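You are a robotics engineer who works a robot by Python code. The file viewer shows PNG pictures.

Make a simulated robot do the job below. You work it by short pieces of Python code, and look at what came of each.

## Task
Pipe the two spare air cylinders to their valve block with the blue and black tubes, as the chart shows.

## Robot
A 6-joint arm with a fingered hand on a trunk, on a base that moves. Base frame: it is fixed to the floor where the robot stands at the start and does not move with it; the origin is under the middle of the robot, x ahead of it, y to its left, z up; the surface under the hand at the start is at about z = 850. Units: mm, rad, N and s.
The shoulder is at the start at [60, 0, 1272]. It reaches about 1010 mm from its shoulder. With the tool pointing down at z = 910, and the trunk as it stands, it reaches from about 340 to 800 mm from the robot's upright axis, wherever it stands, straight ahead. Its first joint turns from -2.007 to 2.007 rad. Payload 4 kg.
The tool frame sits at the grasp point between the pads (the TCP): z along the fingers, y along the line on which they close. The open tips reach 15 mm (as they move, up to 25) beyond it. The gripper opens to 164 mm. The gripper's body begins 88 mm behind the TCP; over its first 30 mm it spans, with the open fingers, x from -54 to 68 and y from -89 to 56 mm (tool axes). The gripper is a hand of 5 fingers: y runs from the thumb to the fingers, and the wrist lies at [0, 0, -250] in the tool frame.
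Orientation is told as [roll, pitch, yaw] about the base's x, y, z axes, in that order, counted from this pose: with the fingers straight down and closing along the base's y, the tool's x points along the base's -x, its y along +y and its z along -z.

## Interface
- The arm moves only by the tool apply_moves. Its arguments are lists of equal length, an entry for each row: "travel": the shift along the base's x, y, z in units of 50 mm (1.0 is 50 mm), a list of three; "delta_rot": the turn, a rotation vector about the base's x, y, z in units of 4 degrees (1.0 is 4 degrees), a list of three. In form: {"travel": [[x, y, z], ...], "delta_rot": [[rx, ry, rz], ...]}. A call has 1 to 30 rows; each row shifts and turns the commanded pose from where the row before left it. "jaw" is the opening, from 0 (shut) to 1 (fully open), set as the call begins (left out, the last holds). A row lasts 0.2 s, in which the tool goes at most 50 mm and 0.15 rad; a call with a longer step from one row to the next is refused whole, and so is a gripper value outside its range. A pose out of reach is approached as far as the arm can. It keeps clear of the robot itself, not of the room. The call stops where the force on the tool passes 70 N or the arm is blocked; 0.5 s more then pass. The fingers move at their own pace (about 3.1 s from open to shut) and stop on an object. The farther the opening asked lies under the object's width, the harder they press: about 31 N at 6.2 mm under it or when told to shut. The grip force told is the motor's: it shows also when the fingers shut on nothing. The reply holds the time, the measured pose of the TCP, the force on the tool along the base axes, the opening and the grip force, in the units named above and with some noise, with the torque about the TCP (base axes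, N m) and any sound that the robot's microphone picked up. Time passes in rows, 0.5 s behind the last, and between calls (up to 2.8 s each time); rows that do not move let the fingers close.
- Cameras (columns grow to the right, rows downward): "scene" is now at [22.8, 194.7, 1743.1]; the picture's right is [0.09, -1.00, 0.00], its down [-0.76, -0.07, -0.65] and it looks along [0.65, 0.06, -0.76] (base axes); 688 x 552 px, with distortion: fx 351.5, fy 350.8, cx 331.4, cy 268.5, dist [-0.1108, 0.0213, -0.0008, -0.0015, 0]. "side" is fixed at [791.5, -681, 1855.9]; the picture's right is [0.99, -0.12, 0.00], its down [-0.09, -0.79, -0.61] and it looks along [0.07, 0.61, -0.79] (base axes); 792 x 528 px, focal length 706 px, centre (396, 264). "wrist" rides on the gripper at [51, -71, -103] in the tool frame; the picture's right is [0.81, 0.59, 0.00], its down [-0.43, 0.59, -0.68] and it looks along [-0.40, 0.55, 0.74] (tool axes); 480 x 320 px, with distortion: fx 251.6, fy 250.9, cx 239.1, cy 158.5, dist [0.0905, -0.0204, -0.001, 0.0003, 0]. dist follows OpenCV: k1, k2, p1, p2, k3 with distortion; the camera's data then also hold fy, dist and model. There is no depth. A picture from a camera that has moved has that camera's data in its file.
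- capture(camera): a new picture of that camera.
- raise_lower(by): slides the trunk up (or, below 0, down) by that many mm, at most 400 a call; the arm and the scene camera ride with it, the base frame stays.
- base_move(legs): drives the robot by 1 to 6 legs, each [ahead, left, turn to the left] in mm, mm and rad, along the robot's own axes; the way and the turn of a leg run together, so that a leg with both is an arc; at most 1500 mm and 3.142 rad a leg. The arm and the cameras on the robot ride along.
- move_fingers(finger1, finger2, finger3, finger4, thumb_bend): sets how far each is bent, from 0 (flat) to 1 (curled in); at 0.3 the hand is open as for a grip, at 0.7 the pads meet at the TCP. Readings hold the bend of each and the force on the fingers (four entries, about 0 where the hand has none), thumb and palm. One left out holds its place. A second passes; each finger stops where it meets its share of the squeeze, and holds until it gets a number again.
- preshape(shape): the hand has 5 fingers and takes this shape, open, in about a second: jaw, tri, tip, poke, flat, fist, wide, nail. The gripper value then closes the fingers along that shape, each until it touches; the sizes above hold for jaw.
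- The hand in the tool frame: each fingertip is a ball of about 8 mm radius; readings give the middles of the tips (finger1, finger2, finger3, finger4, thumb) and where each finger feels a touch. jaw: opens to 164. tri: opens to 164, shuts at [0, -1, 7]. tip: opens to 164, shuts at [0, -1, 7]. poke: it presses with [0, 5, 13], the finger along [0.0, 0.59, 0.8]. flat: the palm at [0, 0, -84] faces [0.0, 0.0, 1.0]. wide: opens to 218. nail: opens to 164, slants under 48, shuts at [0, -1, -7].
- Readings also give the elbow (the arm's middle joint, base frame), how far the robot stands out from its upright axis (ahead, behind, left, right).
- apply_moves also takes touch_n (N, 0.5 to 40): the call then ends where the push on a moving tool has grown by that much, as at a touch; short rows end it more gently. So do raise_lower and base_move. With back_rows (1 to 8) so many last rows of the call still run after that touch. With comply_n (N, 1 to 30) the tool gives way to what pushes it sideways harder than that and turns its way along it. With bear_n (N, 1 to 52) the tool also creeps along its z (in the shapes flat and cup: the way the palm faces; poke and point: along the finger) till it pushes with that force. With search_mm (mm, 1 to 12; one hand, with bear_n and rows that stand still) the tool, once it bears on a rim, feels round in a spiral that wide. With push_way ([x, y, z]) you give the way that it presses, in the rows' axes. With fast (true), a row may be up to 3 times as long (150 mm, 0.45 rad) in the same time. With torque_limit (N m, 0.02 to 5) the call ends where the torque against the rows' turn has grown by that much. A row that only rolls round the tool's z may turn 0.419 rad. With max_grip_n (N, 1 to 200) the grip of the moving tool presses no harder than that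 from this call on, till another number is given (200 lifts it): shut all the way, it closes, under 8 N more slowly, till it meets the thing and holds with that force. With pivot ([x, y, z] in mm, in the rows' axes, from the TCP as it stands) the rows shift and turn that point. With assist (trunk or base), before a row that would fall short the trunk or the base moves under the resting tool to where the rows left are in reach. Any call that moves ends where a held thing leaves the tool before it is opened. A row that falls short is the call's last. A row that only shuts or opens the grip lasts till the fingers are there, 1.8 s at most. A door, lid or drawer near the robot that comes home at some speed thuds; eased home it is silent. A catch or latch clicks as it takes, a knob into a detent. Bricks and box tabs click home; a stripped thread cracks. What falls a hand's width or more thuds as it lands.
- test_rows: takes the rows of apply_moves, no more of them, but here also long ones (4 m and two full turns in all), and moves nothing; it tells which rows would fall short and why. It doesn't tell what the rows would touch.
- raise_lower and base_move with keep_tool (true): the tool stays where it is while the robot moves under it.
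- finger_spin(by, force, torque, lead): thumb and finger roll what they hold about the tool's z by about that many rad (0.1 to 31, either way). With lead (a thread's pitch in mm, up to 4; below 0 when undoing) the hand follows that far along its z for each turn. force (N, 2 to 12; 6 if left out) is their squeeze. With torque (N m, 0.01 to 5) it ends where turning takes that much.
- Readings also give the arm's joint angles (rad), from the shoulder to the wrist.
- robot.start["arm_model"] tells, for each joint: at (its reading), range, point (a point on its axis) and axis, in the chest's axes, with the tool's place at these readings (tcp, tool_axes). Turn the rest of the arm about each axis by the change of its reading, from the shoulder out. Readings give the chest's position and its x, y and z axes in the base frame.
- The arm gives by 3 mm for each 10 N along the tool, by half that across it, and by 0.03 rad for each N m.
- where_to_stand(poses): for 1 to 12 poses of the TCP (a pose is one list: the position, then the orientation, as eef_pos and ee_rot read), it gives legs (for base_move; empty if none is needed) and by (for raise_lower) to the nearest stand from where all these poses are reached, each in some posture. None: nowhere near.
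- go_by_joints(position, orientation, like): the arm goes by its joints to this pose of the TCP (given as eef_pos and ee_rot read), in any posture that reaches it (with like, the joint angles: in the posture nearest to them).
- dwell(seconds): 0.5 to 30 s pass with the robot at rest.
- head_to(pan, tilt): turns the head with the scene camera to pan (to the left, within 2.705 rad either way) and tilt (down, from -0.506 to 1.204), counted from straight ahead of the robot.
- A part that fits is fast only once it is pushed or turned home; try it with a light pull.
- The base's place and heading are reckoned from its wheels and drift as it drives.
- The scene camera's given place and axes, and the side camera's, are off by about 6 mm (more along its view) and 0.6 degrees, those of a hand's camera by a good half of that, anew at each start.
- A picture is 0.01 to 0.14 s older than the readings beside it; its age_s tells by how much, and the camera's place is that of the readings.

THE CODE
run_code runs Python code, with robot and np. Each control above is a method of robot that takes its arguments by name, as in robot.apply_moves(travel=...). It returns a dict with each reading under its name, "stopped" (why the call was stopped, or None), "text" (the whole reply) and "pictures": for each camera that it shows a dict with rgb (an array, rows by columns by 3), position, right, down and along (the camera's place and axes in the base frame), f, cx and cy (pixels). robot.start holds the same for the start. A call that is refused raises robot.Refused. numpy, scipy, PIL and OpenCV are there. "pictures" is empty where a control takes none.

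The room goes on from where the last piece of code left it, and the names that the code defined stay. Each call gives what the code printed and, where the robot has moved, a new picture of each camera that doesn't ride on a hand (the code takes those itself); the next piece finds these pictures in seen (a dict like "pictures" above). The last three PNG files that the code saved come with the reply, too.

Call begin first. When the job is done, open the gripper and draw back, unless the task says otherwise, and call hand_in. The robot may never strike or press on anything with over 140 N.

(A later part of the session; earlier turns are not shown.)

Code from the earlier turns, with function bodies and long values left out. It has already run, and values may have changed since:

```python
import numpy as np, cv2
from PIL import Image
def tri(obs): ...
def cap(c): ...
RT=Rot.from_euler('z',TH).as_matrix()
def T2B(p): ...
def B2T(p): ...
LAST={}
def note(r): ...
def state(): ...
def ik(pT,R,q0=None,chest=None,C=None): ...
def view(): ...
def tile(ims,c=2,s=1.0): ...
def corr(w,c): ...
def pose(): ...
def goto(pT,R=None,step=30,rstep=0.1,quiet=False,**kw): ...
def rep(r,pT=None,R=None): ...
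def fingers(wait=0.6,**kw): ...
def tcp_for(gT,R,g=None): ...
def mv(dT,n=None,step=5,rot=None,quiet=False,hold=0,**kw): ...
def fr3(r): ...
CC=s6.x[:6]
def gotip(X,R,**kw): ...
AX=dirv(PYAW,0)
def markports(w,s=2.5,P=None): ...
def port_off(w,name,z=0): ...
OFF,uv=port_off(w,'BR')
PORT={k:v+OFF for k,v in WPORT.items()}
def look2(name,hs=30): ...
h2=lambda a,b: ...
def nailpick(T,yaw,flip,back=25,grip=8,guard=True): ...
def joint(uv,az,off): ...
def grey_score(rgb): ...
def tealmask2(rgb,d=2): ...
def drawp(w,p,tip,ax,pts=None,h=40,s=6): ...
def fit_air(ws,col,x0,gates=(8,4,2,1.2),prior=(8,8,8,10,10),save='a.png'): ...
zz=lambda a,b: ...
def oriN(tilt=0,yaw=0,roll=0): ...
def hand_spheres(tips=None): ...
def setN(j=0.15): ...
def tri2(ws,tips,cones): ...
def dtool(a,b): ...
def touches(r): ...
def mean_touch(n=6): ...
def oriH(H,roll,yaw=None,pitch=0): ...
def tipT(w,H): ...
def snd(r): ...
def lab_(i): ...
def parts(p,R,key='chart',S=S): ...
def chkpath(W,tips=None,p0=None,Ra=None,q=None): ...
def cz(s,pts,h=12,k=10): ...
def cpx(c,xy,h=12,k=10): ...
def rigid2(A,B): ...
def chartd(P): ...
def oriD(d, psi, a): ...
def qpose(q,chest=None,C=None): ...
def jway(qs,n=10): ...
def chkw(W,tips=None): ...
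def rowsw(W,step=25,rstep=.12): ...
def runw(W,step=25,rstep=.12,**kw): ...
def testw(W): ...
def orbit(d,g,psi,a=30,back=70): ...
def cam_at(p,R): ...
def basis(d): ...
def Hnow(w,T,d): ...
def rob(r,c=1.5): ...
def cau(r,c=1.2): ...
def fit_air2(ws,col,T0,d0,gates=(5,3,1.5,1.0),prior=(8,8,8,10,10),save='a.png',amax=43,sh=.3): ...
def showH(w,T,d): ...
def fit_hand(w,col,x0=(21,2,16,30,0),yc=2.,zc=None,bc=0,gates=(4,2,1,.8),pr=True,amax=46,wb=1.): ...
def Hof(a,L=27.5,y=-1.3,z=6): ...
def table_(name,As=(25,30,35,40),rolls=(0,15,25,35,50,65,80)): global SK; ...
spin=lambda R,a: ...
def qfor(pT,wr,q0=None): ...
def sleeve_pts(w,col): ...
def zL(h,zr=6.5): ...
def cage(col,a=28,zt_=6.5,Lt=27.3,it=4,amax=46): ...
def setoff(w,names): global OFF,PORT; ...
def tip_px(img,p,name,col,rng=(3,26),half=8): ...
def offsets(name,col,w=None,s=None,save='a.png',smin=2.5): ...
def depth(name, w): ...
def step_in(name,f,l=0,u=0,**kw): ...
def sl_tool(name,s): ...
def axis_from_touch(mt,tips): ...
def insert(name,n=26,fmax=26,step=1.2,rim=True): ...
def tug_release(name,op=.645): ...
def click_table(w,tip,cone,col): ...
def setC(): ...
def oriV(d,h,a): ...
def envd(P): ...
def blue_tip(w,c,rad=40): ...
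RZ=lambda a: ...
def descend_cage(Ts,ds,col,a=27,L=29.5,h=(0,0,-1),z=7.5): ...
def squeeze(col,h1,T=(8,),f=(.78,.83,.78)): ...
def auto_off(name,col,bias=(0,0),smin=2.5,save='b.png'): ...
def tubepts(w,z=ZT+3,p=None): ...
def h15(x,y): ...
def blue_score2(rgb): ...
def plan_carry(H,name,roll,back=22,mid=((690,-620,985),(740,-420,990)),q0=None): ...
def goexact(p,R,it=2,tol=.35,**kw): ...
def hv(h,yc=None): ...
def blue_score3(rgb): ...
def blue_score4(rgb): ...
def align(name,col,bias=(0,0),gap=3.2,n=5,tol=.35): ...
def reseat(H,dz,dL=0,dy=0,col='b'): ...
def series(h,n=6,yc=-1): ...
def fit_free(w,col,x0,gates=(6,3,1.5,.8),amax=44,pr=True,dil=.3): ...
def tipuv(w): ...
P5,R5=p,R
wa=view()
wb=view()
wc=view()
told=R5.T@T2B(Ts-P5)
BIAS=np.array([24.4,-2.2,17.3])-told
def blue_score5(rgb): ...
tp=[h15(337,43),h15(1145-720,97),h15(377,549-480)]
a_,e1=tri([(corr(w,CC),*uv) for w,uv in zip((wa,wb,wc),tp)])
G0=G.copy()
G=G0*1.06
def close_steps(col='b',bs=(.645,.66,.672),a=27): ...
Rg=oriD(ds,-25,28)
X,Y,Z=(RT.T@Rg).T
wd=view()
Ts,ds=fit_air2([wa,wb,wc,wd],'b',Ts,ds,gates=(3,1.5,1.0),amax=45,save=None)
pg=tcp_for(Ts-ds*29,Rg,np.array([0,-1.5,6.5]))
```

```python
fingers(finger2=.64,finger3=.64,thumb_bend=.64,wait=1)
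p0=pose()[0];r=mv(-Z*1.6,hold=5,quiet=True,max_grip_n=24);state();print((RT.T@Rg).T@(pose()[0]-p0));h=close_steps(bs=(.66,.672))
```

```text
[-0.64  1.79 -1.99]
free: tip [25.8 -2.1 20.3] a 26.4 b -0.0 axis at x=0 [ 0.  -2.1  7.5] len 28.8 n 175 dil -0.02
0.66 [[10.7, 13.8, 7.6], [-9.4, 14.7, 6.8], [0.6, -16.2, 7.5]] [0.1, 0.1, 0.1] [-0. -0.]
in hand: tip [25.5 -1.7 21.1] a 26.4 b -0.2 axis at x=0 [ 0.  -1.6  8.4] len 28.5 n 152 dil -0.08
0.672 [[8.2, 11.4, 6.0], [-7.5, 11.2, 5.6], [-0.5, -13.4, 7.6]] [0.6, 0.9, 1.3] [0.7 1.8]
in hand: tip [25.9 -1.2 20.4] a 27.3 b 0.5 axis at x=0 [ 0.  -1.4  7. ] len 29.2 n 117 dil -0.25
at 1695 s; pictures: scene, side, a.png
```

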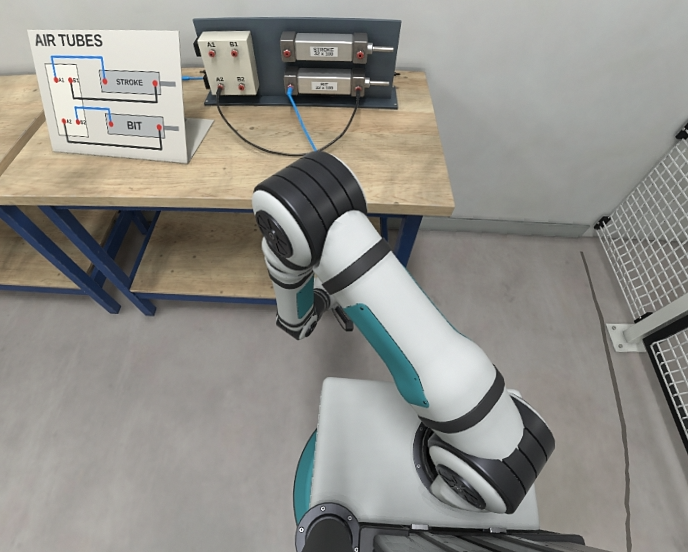

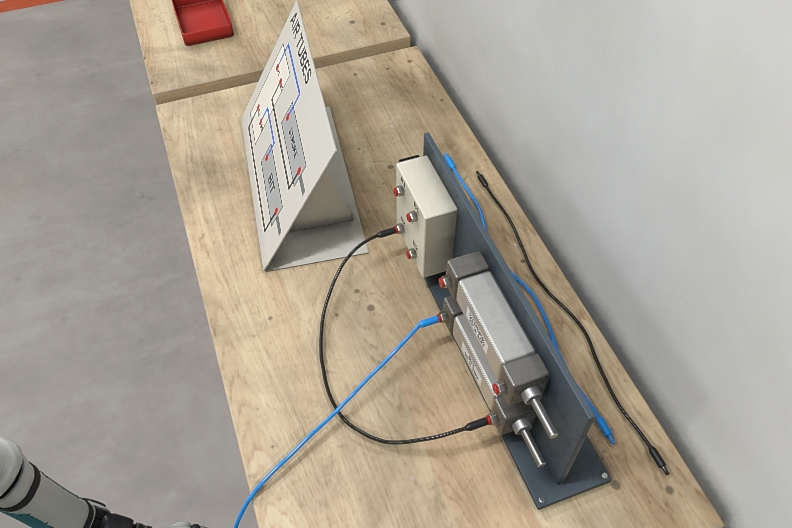

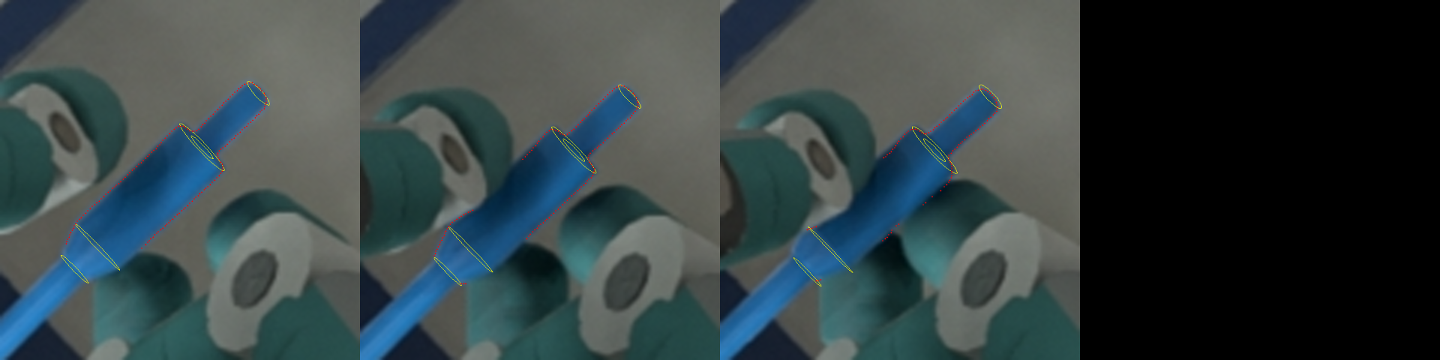

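```python
fingers(finger2=.645,finger3=.645,thumb_bend=.645,wait=1)
p0=pose()[0];r=mv(Z*1.2-Y*.6,hold=5,quiet=True);state();print((RT.T@Rg).T@(pose()[0]-p0));h=close_steps(bs=(.66,.672))
```

```text
[-0.88 -0.83  2.14]
free: tip [26.3 -2.  18.9] a 27.0 b -0.0 axis at x=0 [ 0.  -2.   5.4] len 29.6 n 178 dil -0.06
0.66 [[8.4, 12.2, 6.6], [-9.7, 13.1, 5.7], [0.1, -16.9, 6.3]] [0.1, 0.1, 0.0] [-0.   0.1]
in hand: tip [26.1 -1.7 19.4] a 27.0 b -0.1 axis at x=0 [ 0.  -1.6  6.1] len 29.3 n 161 dil -0.07
0.672 [[7.1, 11.6, 6.9], [-7.9, 12.2, 6.9], [0.2, -13.8, 8.2]] [0.7, 0.4, 1.1] [-0.6  0.1]
in hand: tip [25.6 -1.5 20.4] a 30.3 b 0.2 axis at x=0 [ 0.  -1.6  5.4] len 29.7 n 128 dil -0.12
at 1703 s; pictures: scene, side, a.png
```

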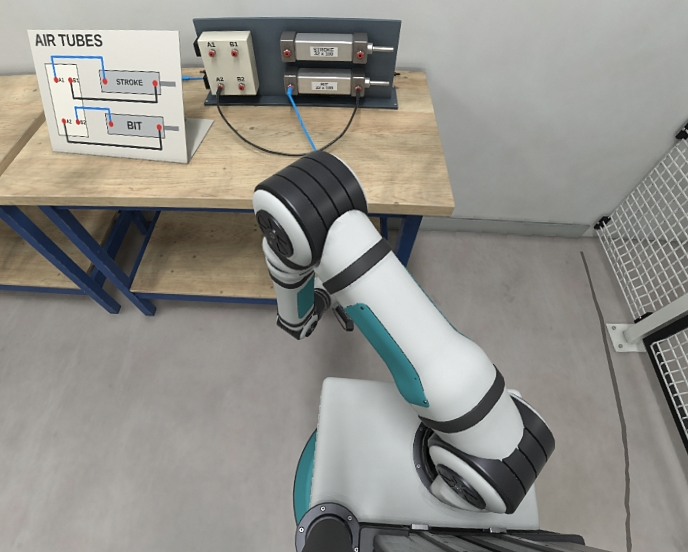

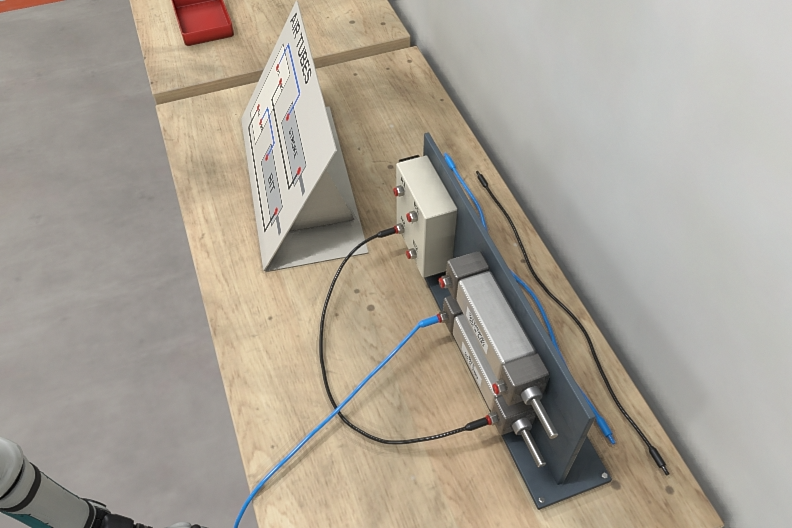

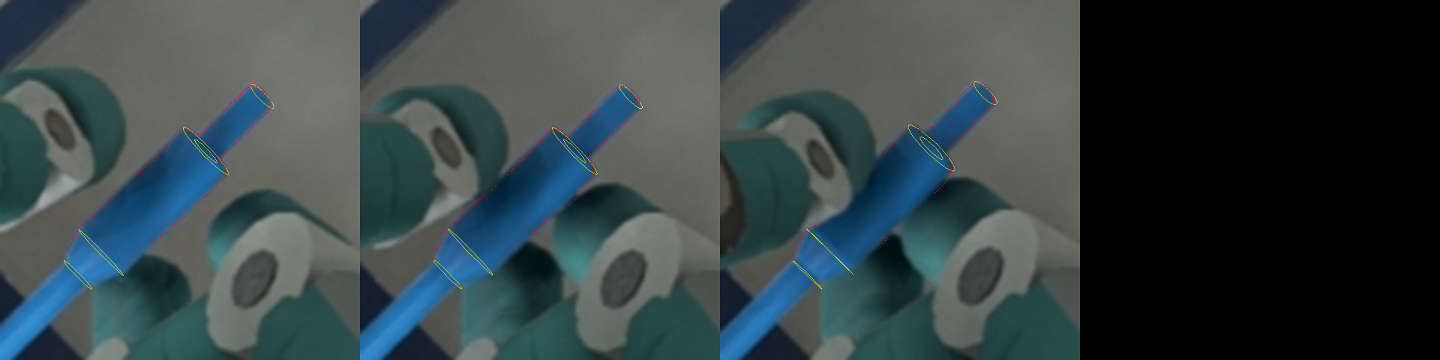

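```python
H,yc=squeeze('b',h,T=())
z_,L_=zL(H)
if 4.8<z_<8:
    p,R=pose();P5,R5=p,R
    q1,e=ik([445,-405,745],R);q2=qfor([450,-360,910],(-1,.8,1.7),q1);q3=qfor([490,-330,1000],(0,.8,1.55),q2)
    W=[(p+[-12,5,20],R)]+jway([q1,q2,q3])
    if chkw(W): r=runw(W,step=25,rstep=.12)
    fr3(r);w=view();H,im=fit_hand(w,'b',x0=H,yc=yc,gates=(8,5,2,1.5,.8),wb=.4,amax=43);Image.fromarray(im).save('b.png')
```

```text
open 44.6 grip 17.2 tips [[6.9, 13.1, 7.6], [-7.4, 13.2, 7.9], [-0.8, -8.3, 7.3]] ff [0.0, 9.0, 8.7, 0.0, 16.6, 0.0] F [ 0.6 -0.7 -0.4] ['touch: [-, [5.5, 7.6, 8.0], [-5.6, 7.9, 5.2], -, [0.5, -3.8, 7.3]]']
in hand: tip [24.6  1.7 22.6] a 33.5 b -0.2 axis at x=0 [0.  1.8 6.3] len 29.4 n 86 dil -0.14
touch axis [[5.6, 2.5, 7.8], [-4.8, 3.0, 2.7], [0.7, 1.0, 6.1]] z at x=0 [4.1 5.9 5.7]
open 44.6 grip 17.2 tips [[6.9, 13.1, 7.6], [-7.4, 13.2, 7.9], [-0.8, -8.3, 7.3]] ff [0.0, 9.0, 8.7, 0.0, 16.6, 0.0] F [ 0.6 -0.7 -0.4] ['touch: [-, [5.5, 7.6, 8.0], [-5.6, 7.9, 5.2], -, [0.5, -3.8, 7.3]]']
way {'table': 73, 'panel': 383, 'fit': 378, 'chart': 362, 'wall': 662} ikerr 0.0 margin 0.35 min|q5| 0.80 qend [-0.59  0.05  0.    1.9  -0.    0.8   1.55]
at [ 489.3 -329.9 1000.8] F [-0.6  0.5  0.1] err [-0.7  0.1  0.8] rot 0.30deg q [-0.59  0.04  0.    1.91 -0.01  0.79  1.56] 
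open 44.6 grip 17.6 tips [[7.7, 12.8, 6.0], [-7.4, 13.2, 7.9], [-0.8, -8.3, 7.3]] ff [0.0, 9.8, 8.8, 0.0, 16.5, 0.0] F [-0.6  0.5  0.1] ['touch: [-, [6.2, 7.9, 8.3], [-5.1, 7.9, 4.2], -, [0.0, -4.0, 6.9]]']
in hand: tip [24.   1.7 23.3] a 34.5 b -0.1 axis at x=0 [0.  1.8 6.8] len 29.2 n 83 dil -0.09
at 1716 s; pictures: scene, side, a.png, b.png
```

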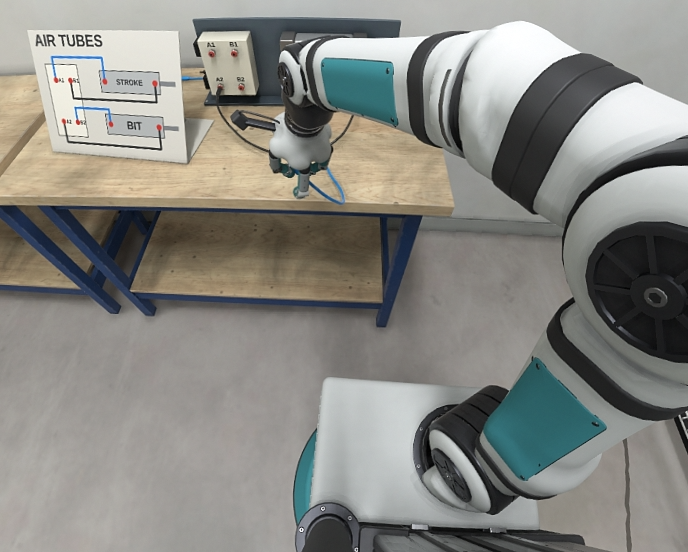

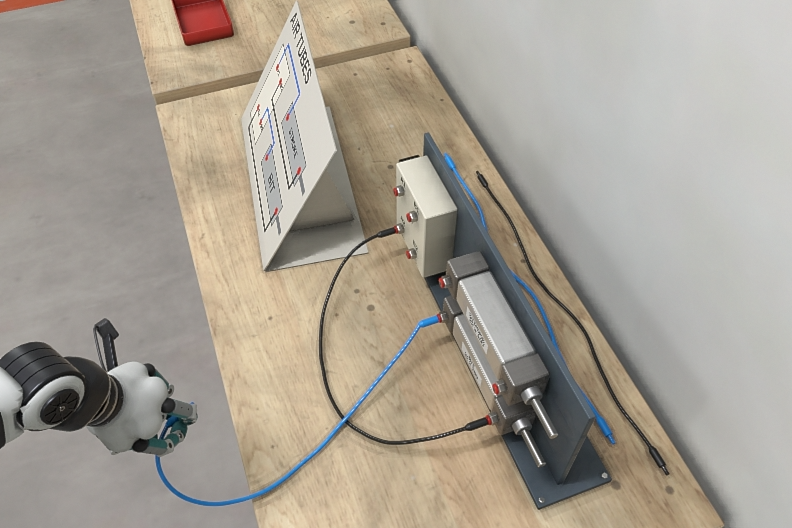

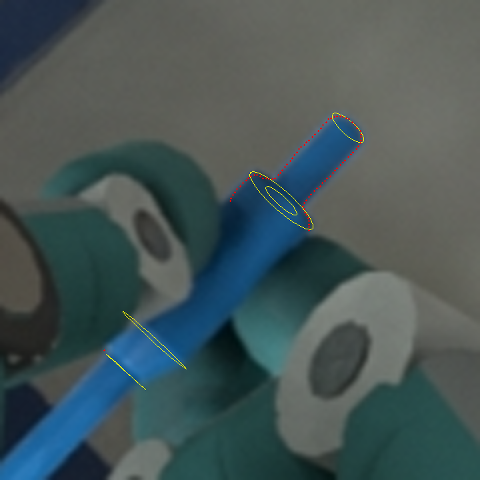

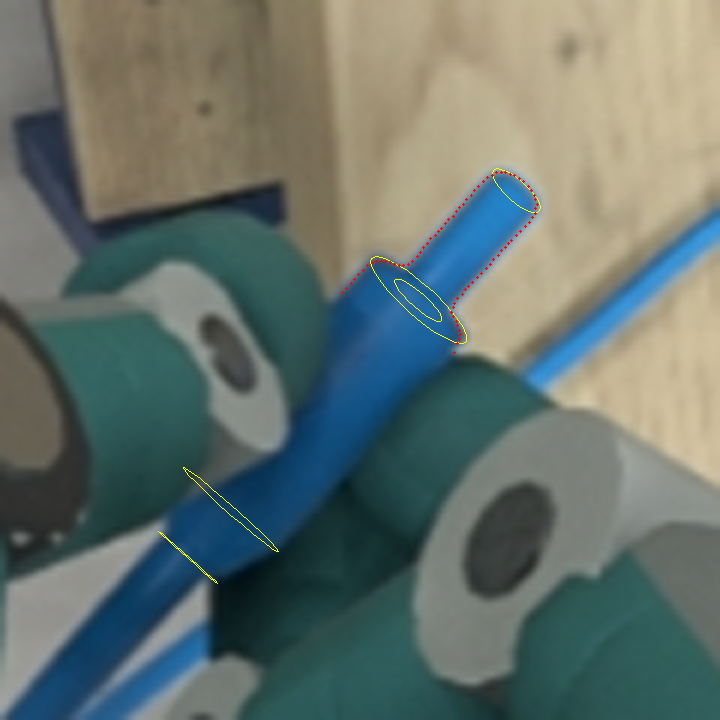

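```python
c=B2T(LAST['chest position'])
r=note(robot.base_move(legs=[[120-c[0],-470-c[1],0]]));r=note(robot.raise_lower(by=-70));rep(r);print(B2T(LAST['chest position']))
SK=[PORT['B2']];Rp=oriH(H,30);pe=tcp_for(PORT['B2']-AX*30,Rp,H[:3]);p,R=pose()
qe,e=ik(pe,Rp,[-.4,.5,0,1.4,.4,.55,1.8]);print(qe.round(2),e)
qm,e=ik([730,-150,950],oriH(H,18,yaw=15),qe)
W=jway([LAST['joint angles'],qm,qe])
if chkw(W): r=runw(W,step=25,rstep=.12)
fr3(r);w=view();H,im=fit_hand(w,'b',x0=H,yc=yc,gates=(4,2,1.5,.8),wb=.4,amax=43);Image.fromarray(im).save('a.png');Image.fromarray(markports(w,2)).save('b.png');print(port_off(w,'B2'),OFF)
```

```text
at [ 621.2 -175.1  931.5] F [ 0.1  0.4 -0.3] q [-0.59  0.03  0.    1.91 -0.01  0.8   1.56] 
[ 112.56 -475.53  919.4 ]
[-0.45  0.44  0.    1.51  0.35  0.45  1.9 ] 3.2279996285703524e-13
way {'table': 51, 'panel': 57, 'fit': 63, 'chart': 69, 'wall': 344} ikerr 0.0 margin 0.37 min|q5| 0.45 qend [-0.45  0.44  0.    1.51  0.35  0.45  1.9 ]
at [ 824.8 -114.   928.1] F [ 0.2  0.3 -0.6] err [ 0.4 -0.1 -1.7] rot 0.17deg q [-0.45  0.43  0.    1.53  0.35  0.44  1.89] 
open 44.6 grip 17.2 tips [[7.1, 12.2, 5.6], [-7.0, 13.6, 5.8], [-0.8, -8.3, 7.3]] ff [0.0, 9.6, 8.6, 0.1, 16.1, 0.1] F [ 0.2  0.3 -0.6] ['touch: [-, [4.5, 8.5, 8.1], [-5.2, 8.6, 4.8], -, [-0.1, -3.4, 7.4]]']
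in hand: tip [23.2  1.8 24.6] a 37.5 b 0.1 axis at x=0 [0.  1.8 6.9] len 29.2 n 84 dil -0.02
(array([-6.05,  6.42,  0.  ]), array([313.51,  70.7 ])) [-4.3   6.04  0.  ]
at 1727 s; pictures: scene, side, a.png, b.png
```

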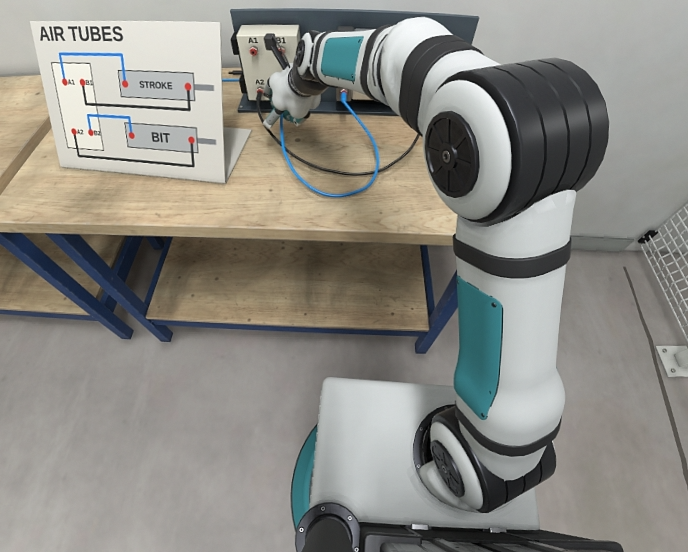

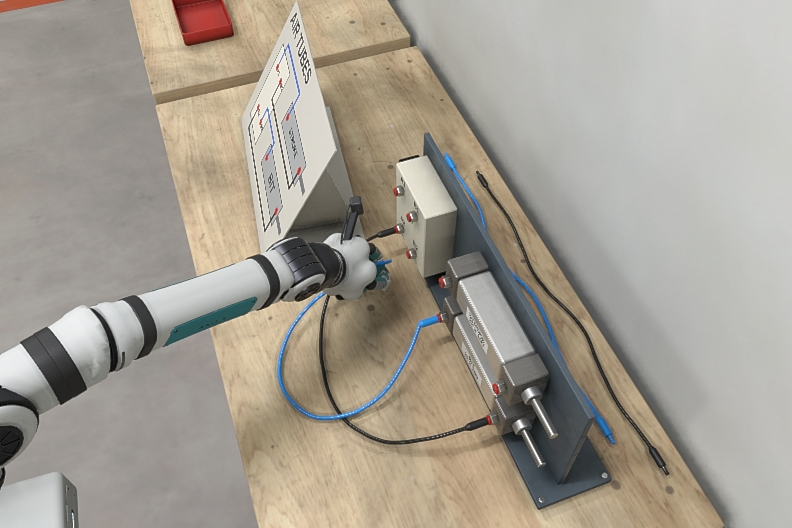

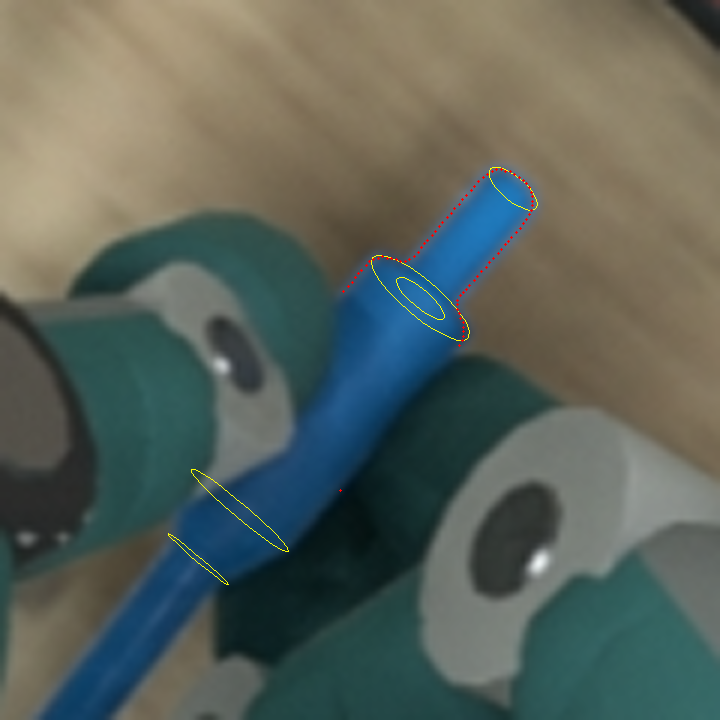

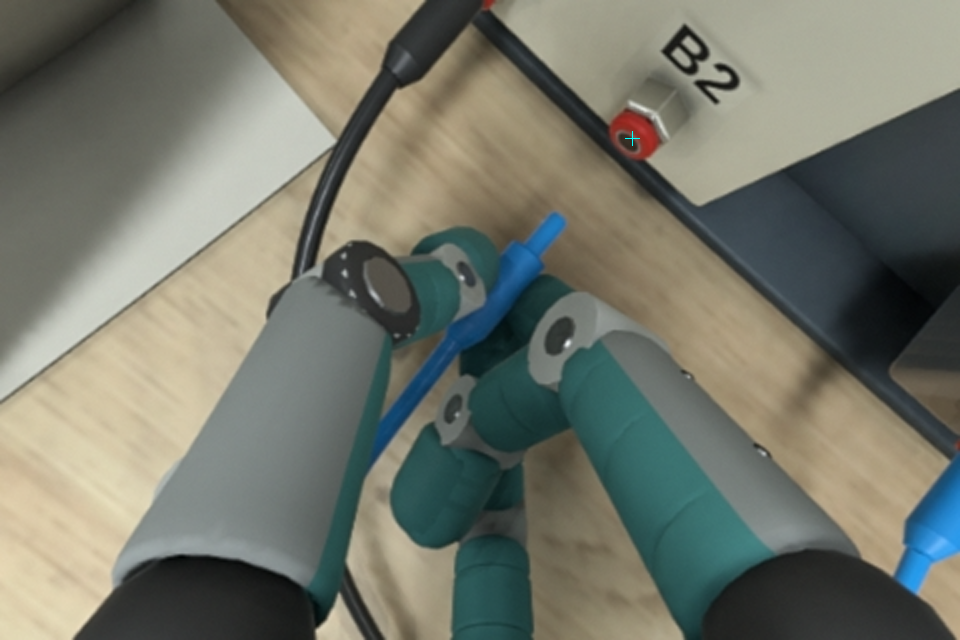

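```python
setoff(w,['B2']);SK=[PORT['B2']];Rp=oriH(H,30,pitch=1)
r=gotip(PORT['B2']-AX*14,Rp,step=5,rstep=.04,quiet=True);r=gotip(PORT['B2']-AX*6,Rp,step=3,quiet=True)
o=align('B2','b',bias=(0,0),gap=3.8,n=4);w,s=look2('B2');fr3(LAST)
```

```text
[array([-6. ,  6.4,  0. ])]
  gap 8.8 lat -0.92 ang 0.0 n 37 J(left,up) [-1.    0.07]
  gap 8.0 lat -0.16 ang -2.1 n 37 J(left,up) [-0.8 -0.6]
  tip offset (left,up): [ 0.9 -0.9]
off 0.86 -0.89 gap 8.0
  gap 6.0 lat 0.13 ang 0.3 n 37 J(left,up) [-1.    0.06]
  gap 5.5 lat -0.21 ang -0.6 n 37 J(left,up) [-0.8 -0.6]
  tip offset (left,up): [-0.1  0.5]
off -0.10 0.49 gap 5.5
  gap 4.0 lat -0.05 ang 0.3 n 37 J(left,up) [-1.    0.06]
  gap 3.8 lat -0.04 ang -1.0 n 37 J(left,up) [-0.8 -0.6]
  tip offset (left,up): [0.1 0. ]
off 0.05 0.00 gap 3.8
open 44.6 grip 16.9 tips [[7.1, 12.2, 5.6], [-7.0, 13.6, 5.8], [-0.8, -8.3, 7.3]] ff [0.1, 9.8, 8.7, 0.0, 16.0, 0.0] F [-0.4 -0.1 -1. ] ['touch: [-, [4.8, 8.0, 7.9], [-4.7, 8.1, 5.0], -, [-0.5, -4.4, 7.1]]']
at 1732 s; pictures: scene, side, b.png, a.png
```

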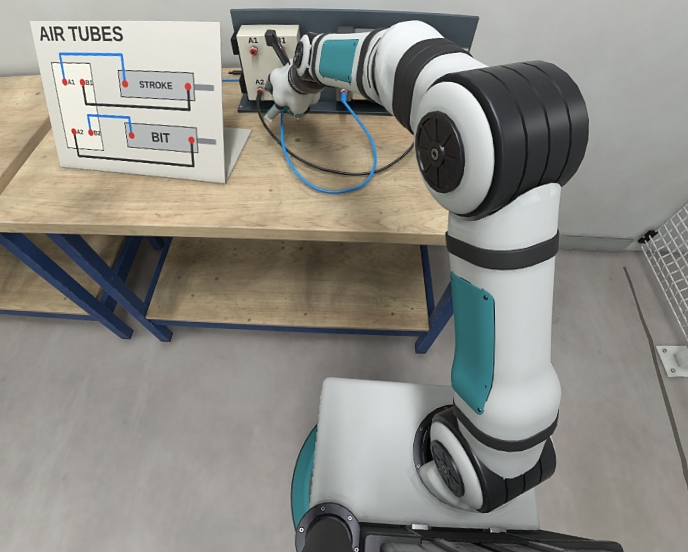

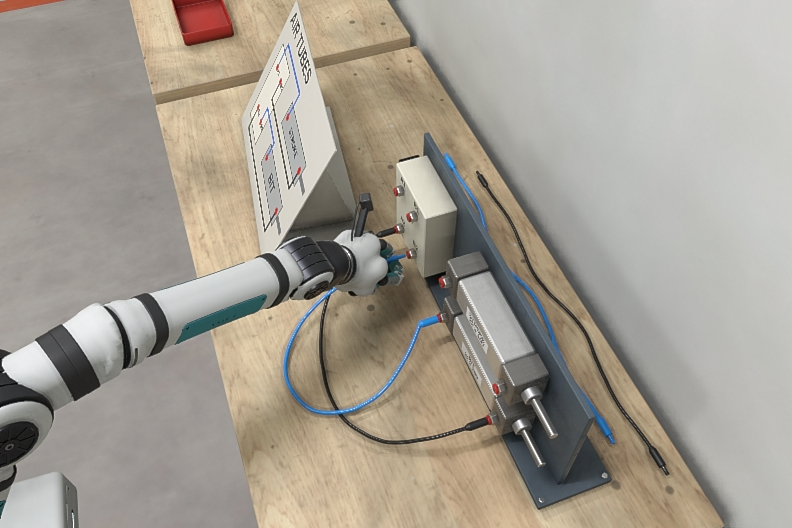

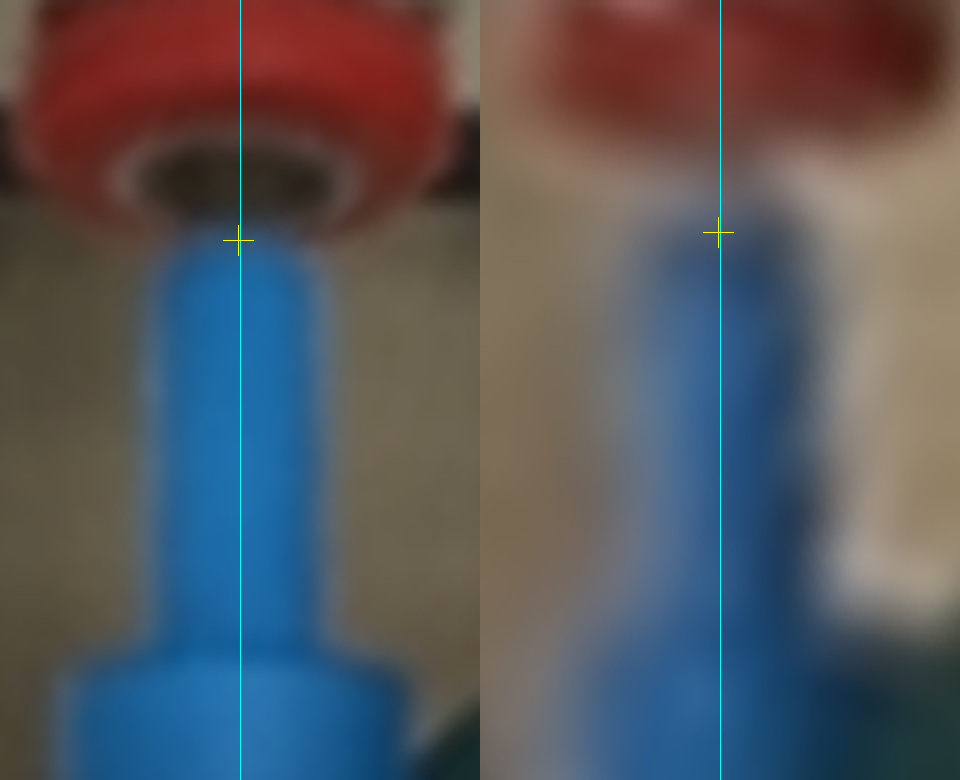

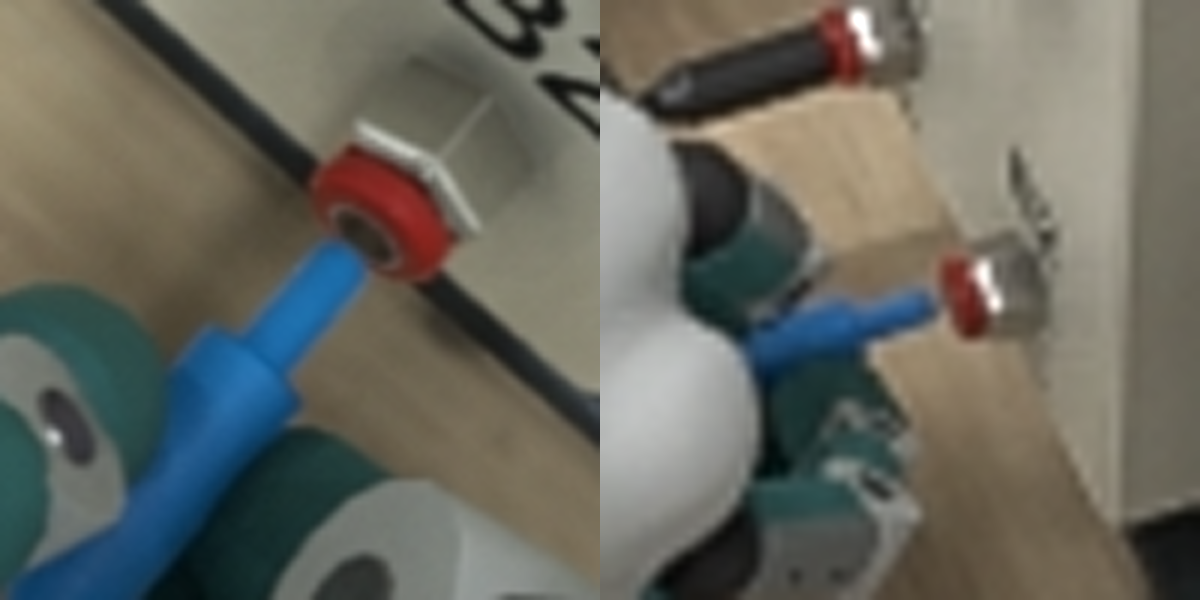

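```python
ok=insert('B2',n=28,rim=True);print(ok)
```

```text
f 1.2 depth -3.9 F [ 0.1  0.2 -0.5] ff [0.1, 9.7, 8.6, 0.1, 16.0]  
      Fy 0.1 Fperp 0.5 touch z-tip z [2.4, -1.4, -0.3]
f 1.2 depth -3.6 F [ 0.2 -0.2 -0.1] ff [0.0, 9.7, 8.7, 0.1, 16.1]  
      Fy 0.2 Fperp -0.0 touch z-tip z [2.5, -1.4, 0.6]
f 1.2 depth -2.0 F [-0.1  0.3  0.2] ff [0.0, 9.7, 8.7, 0.0, 16.0]  
      Fy -0.4 Fperp -0.0 touch z-tip z [2.3, -0.7, -0.6]
f 1.2 depth -1.3 F [-0.5  0.5 -0.2] ff [0.0, 9.7, 8.6, 0.0, 16.0]  
      Fy -0.3 Fperp 0.4 touch z-tip z [2.3, -1.1, -0.3]
f 1.2 depth -0.0 F [-0.9  0.4 -0.6] ff [0.0, 9.2, 8.7, 0.0, 16.0]  
      Fy -0.1 Fperp 0.7 touch z-tip z [2.8, -0.3, -0.5]
f 1.2 depth 1.5 F [-1.9  0.3 -1. ] ff [0.0, 9.2, 8.9, 0.1, 16.0]  
      Fy 0.2 Fperp 1.0 touch z-tip z [1.6, -0.5, -0.1]
f 1.2 depth 2.2 F [-2.6  0.1 -0.9] ff [0.1, 9.2, 9.0, 0.0, 16.0]  
      Fy 0.3 Fperp 0.8 touch z-tip z [1.5, -0.9, -0.3]
f 1.2 depth 3.2 F [-4.7  1.  -0.7] ff [0.0, 8.9, 9.3, 0.0, 16.8]  
      Fy -0.6 Fperp 1.1 touch z-tip z [2.6, -1.0, 0.4]
f 1.2 depth 4.0 F [-5.8  0.9 -1.5] ff [0.0, 9.1, 9.2, 0.0, 16.9]  
      Fy -0.1 Fperp 1.7 touch z-tip z [1.2, -0.6, -0.7]
f 1.2 depth 6.3 F [-3.9  0.8 -1.2] ff [0.0, 9.4, 9.2, 0.0, 16.8]  
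      Fy -0.1 Fperp 1.4 touch z-tip z [1.3, -1.3, -0.2]
f 1.2 depth 6.7 F [-5.6  0.7 -1. ] ff [0.0, 9.8, 9.4, 0.0, 17.3]  
      Fy -0.2 Fperp 1.2 touch z-tip z [-0.5, -0.3, -0.3]
f 1.2 depth 7.1 F [-6.2  1.  -0.2] ff [0.0, 9.2, 9.4, 0.0, 17.6]  
      Fy -0.8 Fperp 0.7 touch z-tip z [1.5, -0.5, -0.2]
f 1.2 depth 7.7 F [-8.1  0.5 -1. ] ff [0.0, 9.5, 9.6, 0.0, 17.6]  
      Fy -0.0 Fperp 1.1 touch z-tip z [0.0, -0.5, -0.9]
f 1.2 depth 8.6 F [-9.8  1.3 -0.7] ff [0.1, 9.7, 9.5, 0.0, 17.6]  
      Fy -0.9 Fperp 1.3 touch z-tip z [0.1, -1.7, -0.3]
f 1.2 depth 8.8 F [-10.3   1.1  -1. ] ff [0.0, 9.4, 9.6, 0.1, 17.9]  
      Fy -0.6 Fperp 1.4 touch z-tip z [0.7, -1.3, 0.1]
f 1.2 depth 9.6 F [-11.5   0.8  -0.7] ff [0.0, 9.5, 9.6, 0.1, 18.0]  
      Fy -0.5 Fperp 1.0 touch z-tip z [-0.5, -1.7, -0.7]
f 1.2 depth 10.2 F [-13.6   1.4  -0.7] ff [0.0, 9.9, 9.6, 0.0, 18.5]  
      Fy -1.0 Fperp 1.3 touch z-tip z [-0.3, -1.6, 0.0]
f 1.2 depth 10.2 F [-14.5   1.3  -0.7] ff [0.0, 9.9, 9.6, 0.0, 18.6]  
      Fy -0.9 Fperp 1.3 touch z-tip z [-0.4, -1.2, -0.1]
f 1.2 depth 13.7 F [-11.9   2.4  -0.2] ff [0.1, 8.6, 9.2, 0.1, 18.9]  ['heard: snap']
      Fy -2.1 Fperp 1.4 touch z-tip z [1.4, -2.1, -0.5]
True
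at 1750 s; pictures: scene, side, a.png
```

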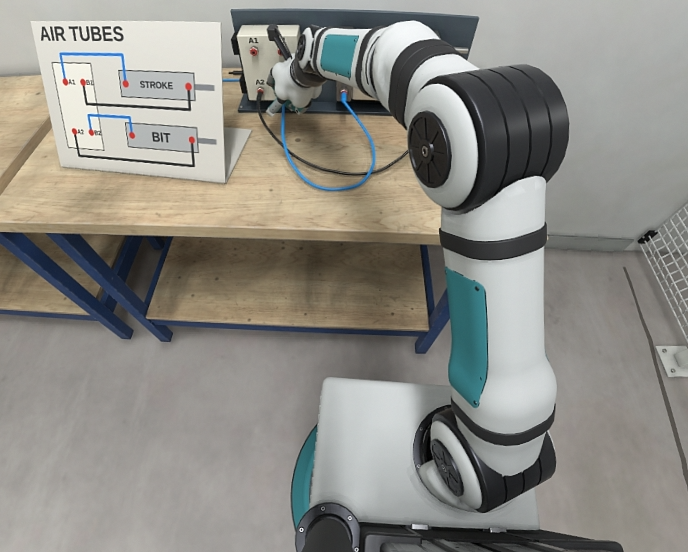

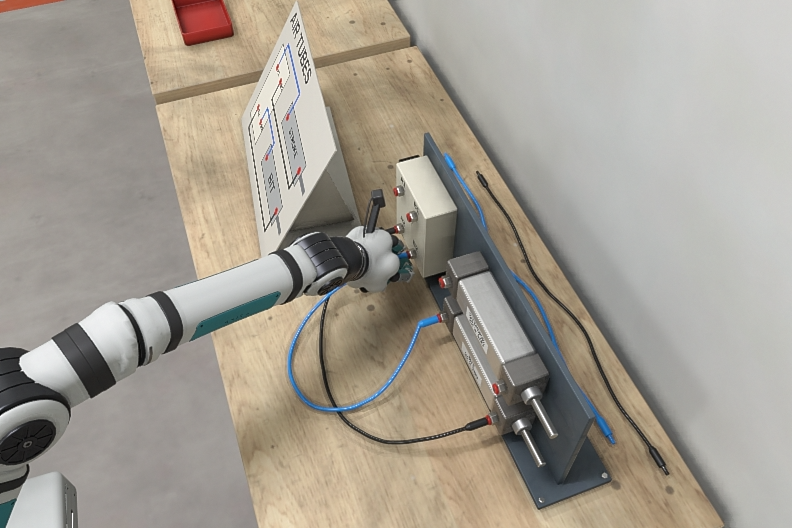

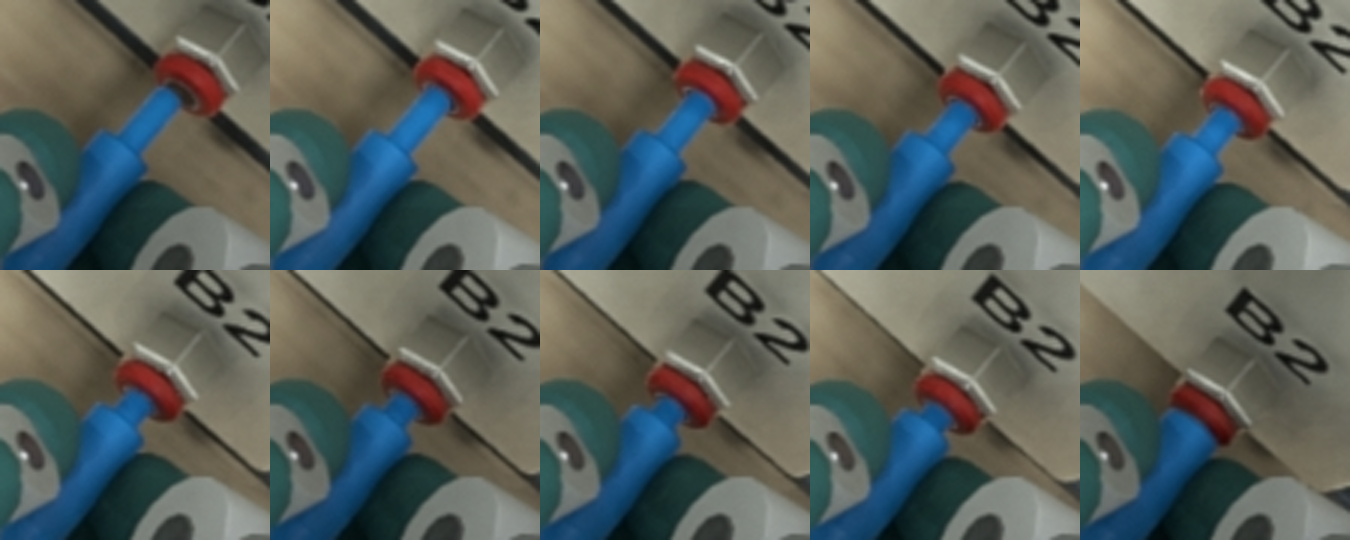

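```python
held=tug_release('B2',op=.65);print(held)
```

```text
f -3.0 depth 13.3 F [-7.6  3.  -1.3] ff [0.0, 9.0, 9.1, 0.1, 18.0]  
f -1.3 depth 13.0 F [-5.4  2.3 -0.9] ff [0.1, 9.0, 8.5, 0.0, 18.1]  
f -1.3 depth 12.7 F [-2.4  3.3 -0.1] ff [0.1, 8.8, 8.4, 0.0, 17.8]  
f -1.3 depth 12.2 F [ 0.7  2.2 -0.5] ff [0.0, 9.2, 8.3, 0.0, 17.0]  
f -1.3 depth 11.5 F [4.2 1.8 0.1] ff [0.0, 9.1, 8.3, 0.1, 16.9]  
f -1.3 depth 10.9 F [ 8.4  3.6 -0.7] ff [0.0, 8.4, 8.2, 0.0, 16.2]  
open 48.5 grip 0.1 tips [[10.8, 14.5, 6.6], [-11.4, 15.3, 7.1], [0.2, -20.5, 6.7]] ff [0.1, 0.0, 0.0, 0.1, 0.0, 0.0] F [-0.6 -0.7  0.2] []
True
at 1758 s; pictures: scene, side, a.png
```

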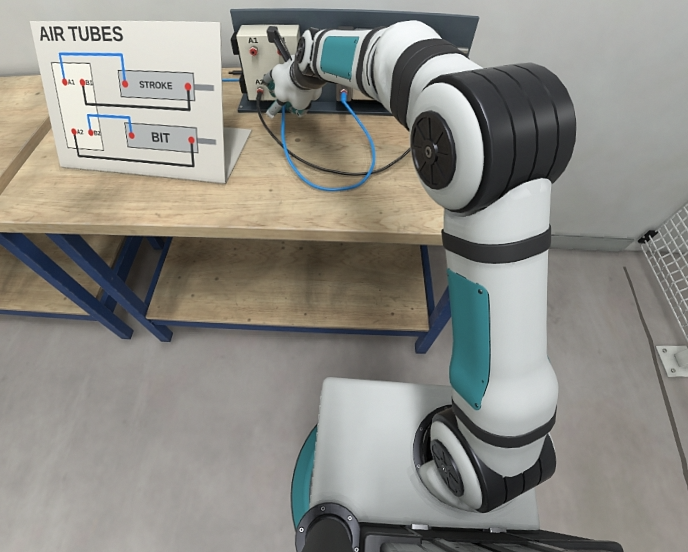

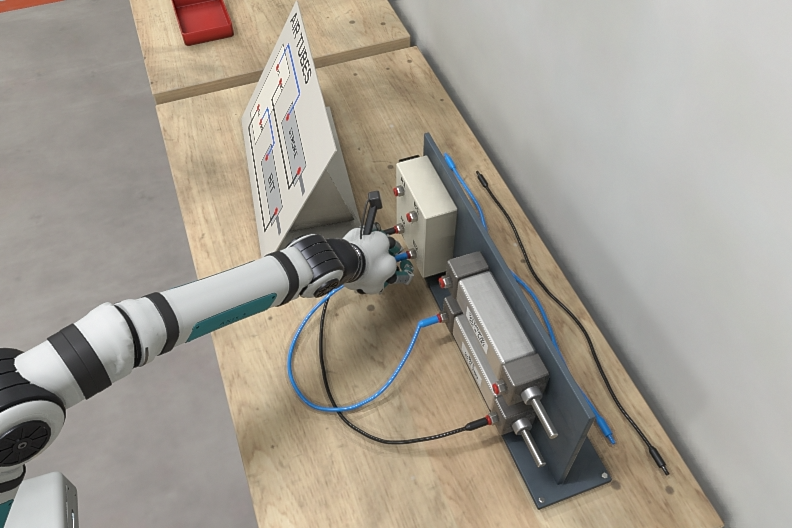

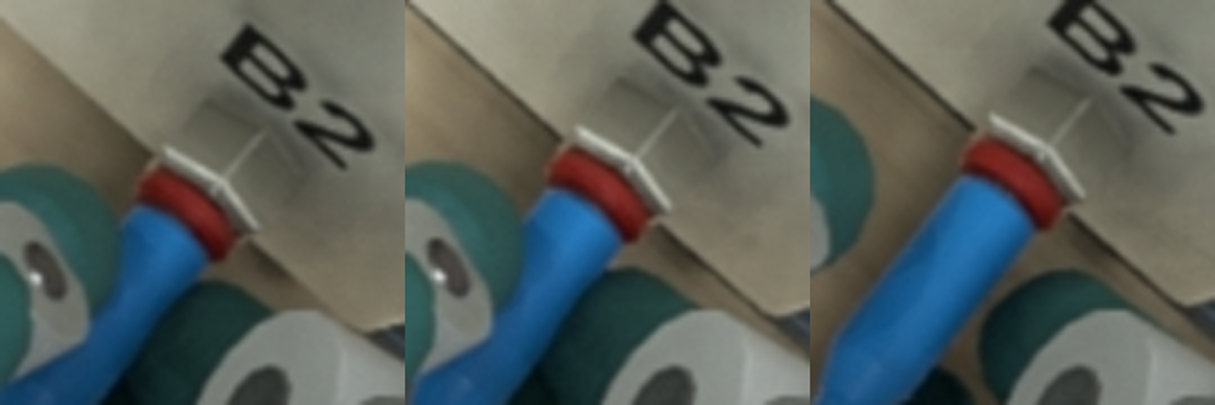

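```python
p,R=pose();X,Y,Z=(RT.T@R).T
W=[(p-Z*35-AX*2,R),(p-Z*75-AX*40+[0,-10,15],R),(np.array([700,-200,1040.]),R)]
if chkw(W): r=runw(W,step=10,touch_n=4)
r=note(robot.raise_lower(by=250));rep(r)
r=note(robot.head_to(pan=-.8,tilt=.9));sA=cap('scene');r=note(robot.head_to(pan=-1.6,tilt=.9));sB=cap('scene')
tile([sA,sB],2,1.2).save('a.png');print(LAST['text'])
```

```text
way {'table': 55, 'panel': 21, 'fit': 35, 'chart': 78, 'wall': 309} ikerr 0.0 margin 0.24 min|q5| 0.41 qend [-0.42 -0.07  0.    1.9   0.29  0.51  1.94]
at [ 702.6 -201.  1040. ] F [-0.7  0.4 -0.4] err [ 2.6 -1.   0. ] rot 0.20deg q [-0.42 -0.08  0.    1.9   0.3   0.52  1.93] 
at [ 702.3 -201.6 1290.1] F [-0.1  0.1  0.5] q [-0.42 -0.08  0.    1.9   0.29  0.52  1.93] 
clock: 1774.2
eef_pos: [726.9, -58.8, 1290.5]
ee_rot: [-0.635, 0.572, 3.015]
contact_force: [0.3, -0.5, -0.3]
wrist_torque: [0.0, 0.03, -0.04]
opening: 48.5
finger_force: 0.1
shape: fingers
bend: [1.0, 0.65, 0.65, 0.54, 0.64]
finger forces: [0.0, 0.1, 0.0, 0.1, 0.0, 0.0]
fingertips: [[-19.7, 6.9, -47.0], [10.8, 14.5, 6.6], [-11.4, 15.3, 7.1], [-38.6, -12.9, 6.6], [0.2, -20.5, 6.7]]
joint angles: [-0.417, -0.075, 0.0, 1.899, 0.291, 0.518, 1.93]
elbow: [272.2, -426.6, 1523.7]
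trunk travel left (down, up): [-698.0, 292.0]
robot x, y, heading: [203.0, -444.2, 0.2]
stands out: [618.0, 339.0, 320.0, 308.0]
chest position: [204.8, -443.3, 1169.4]
chest axes: [[0.9799, 0.1993, -0.0007], [-0.1993, 0.9799, -0.0013], [0.0004, 0.0014, 1.0]]
head pan, tilt: [-1.602, 0.901]
at 1774 s; pictures: scene, side, a.png
```

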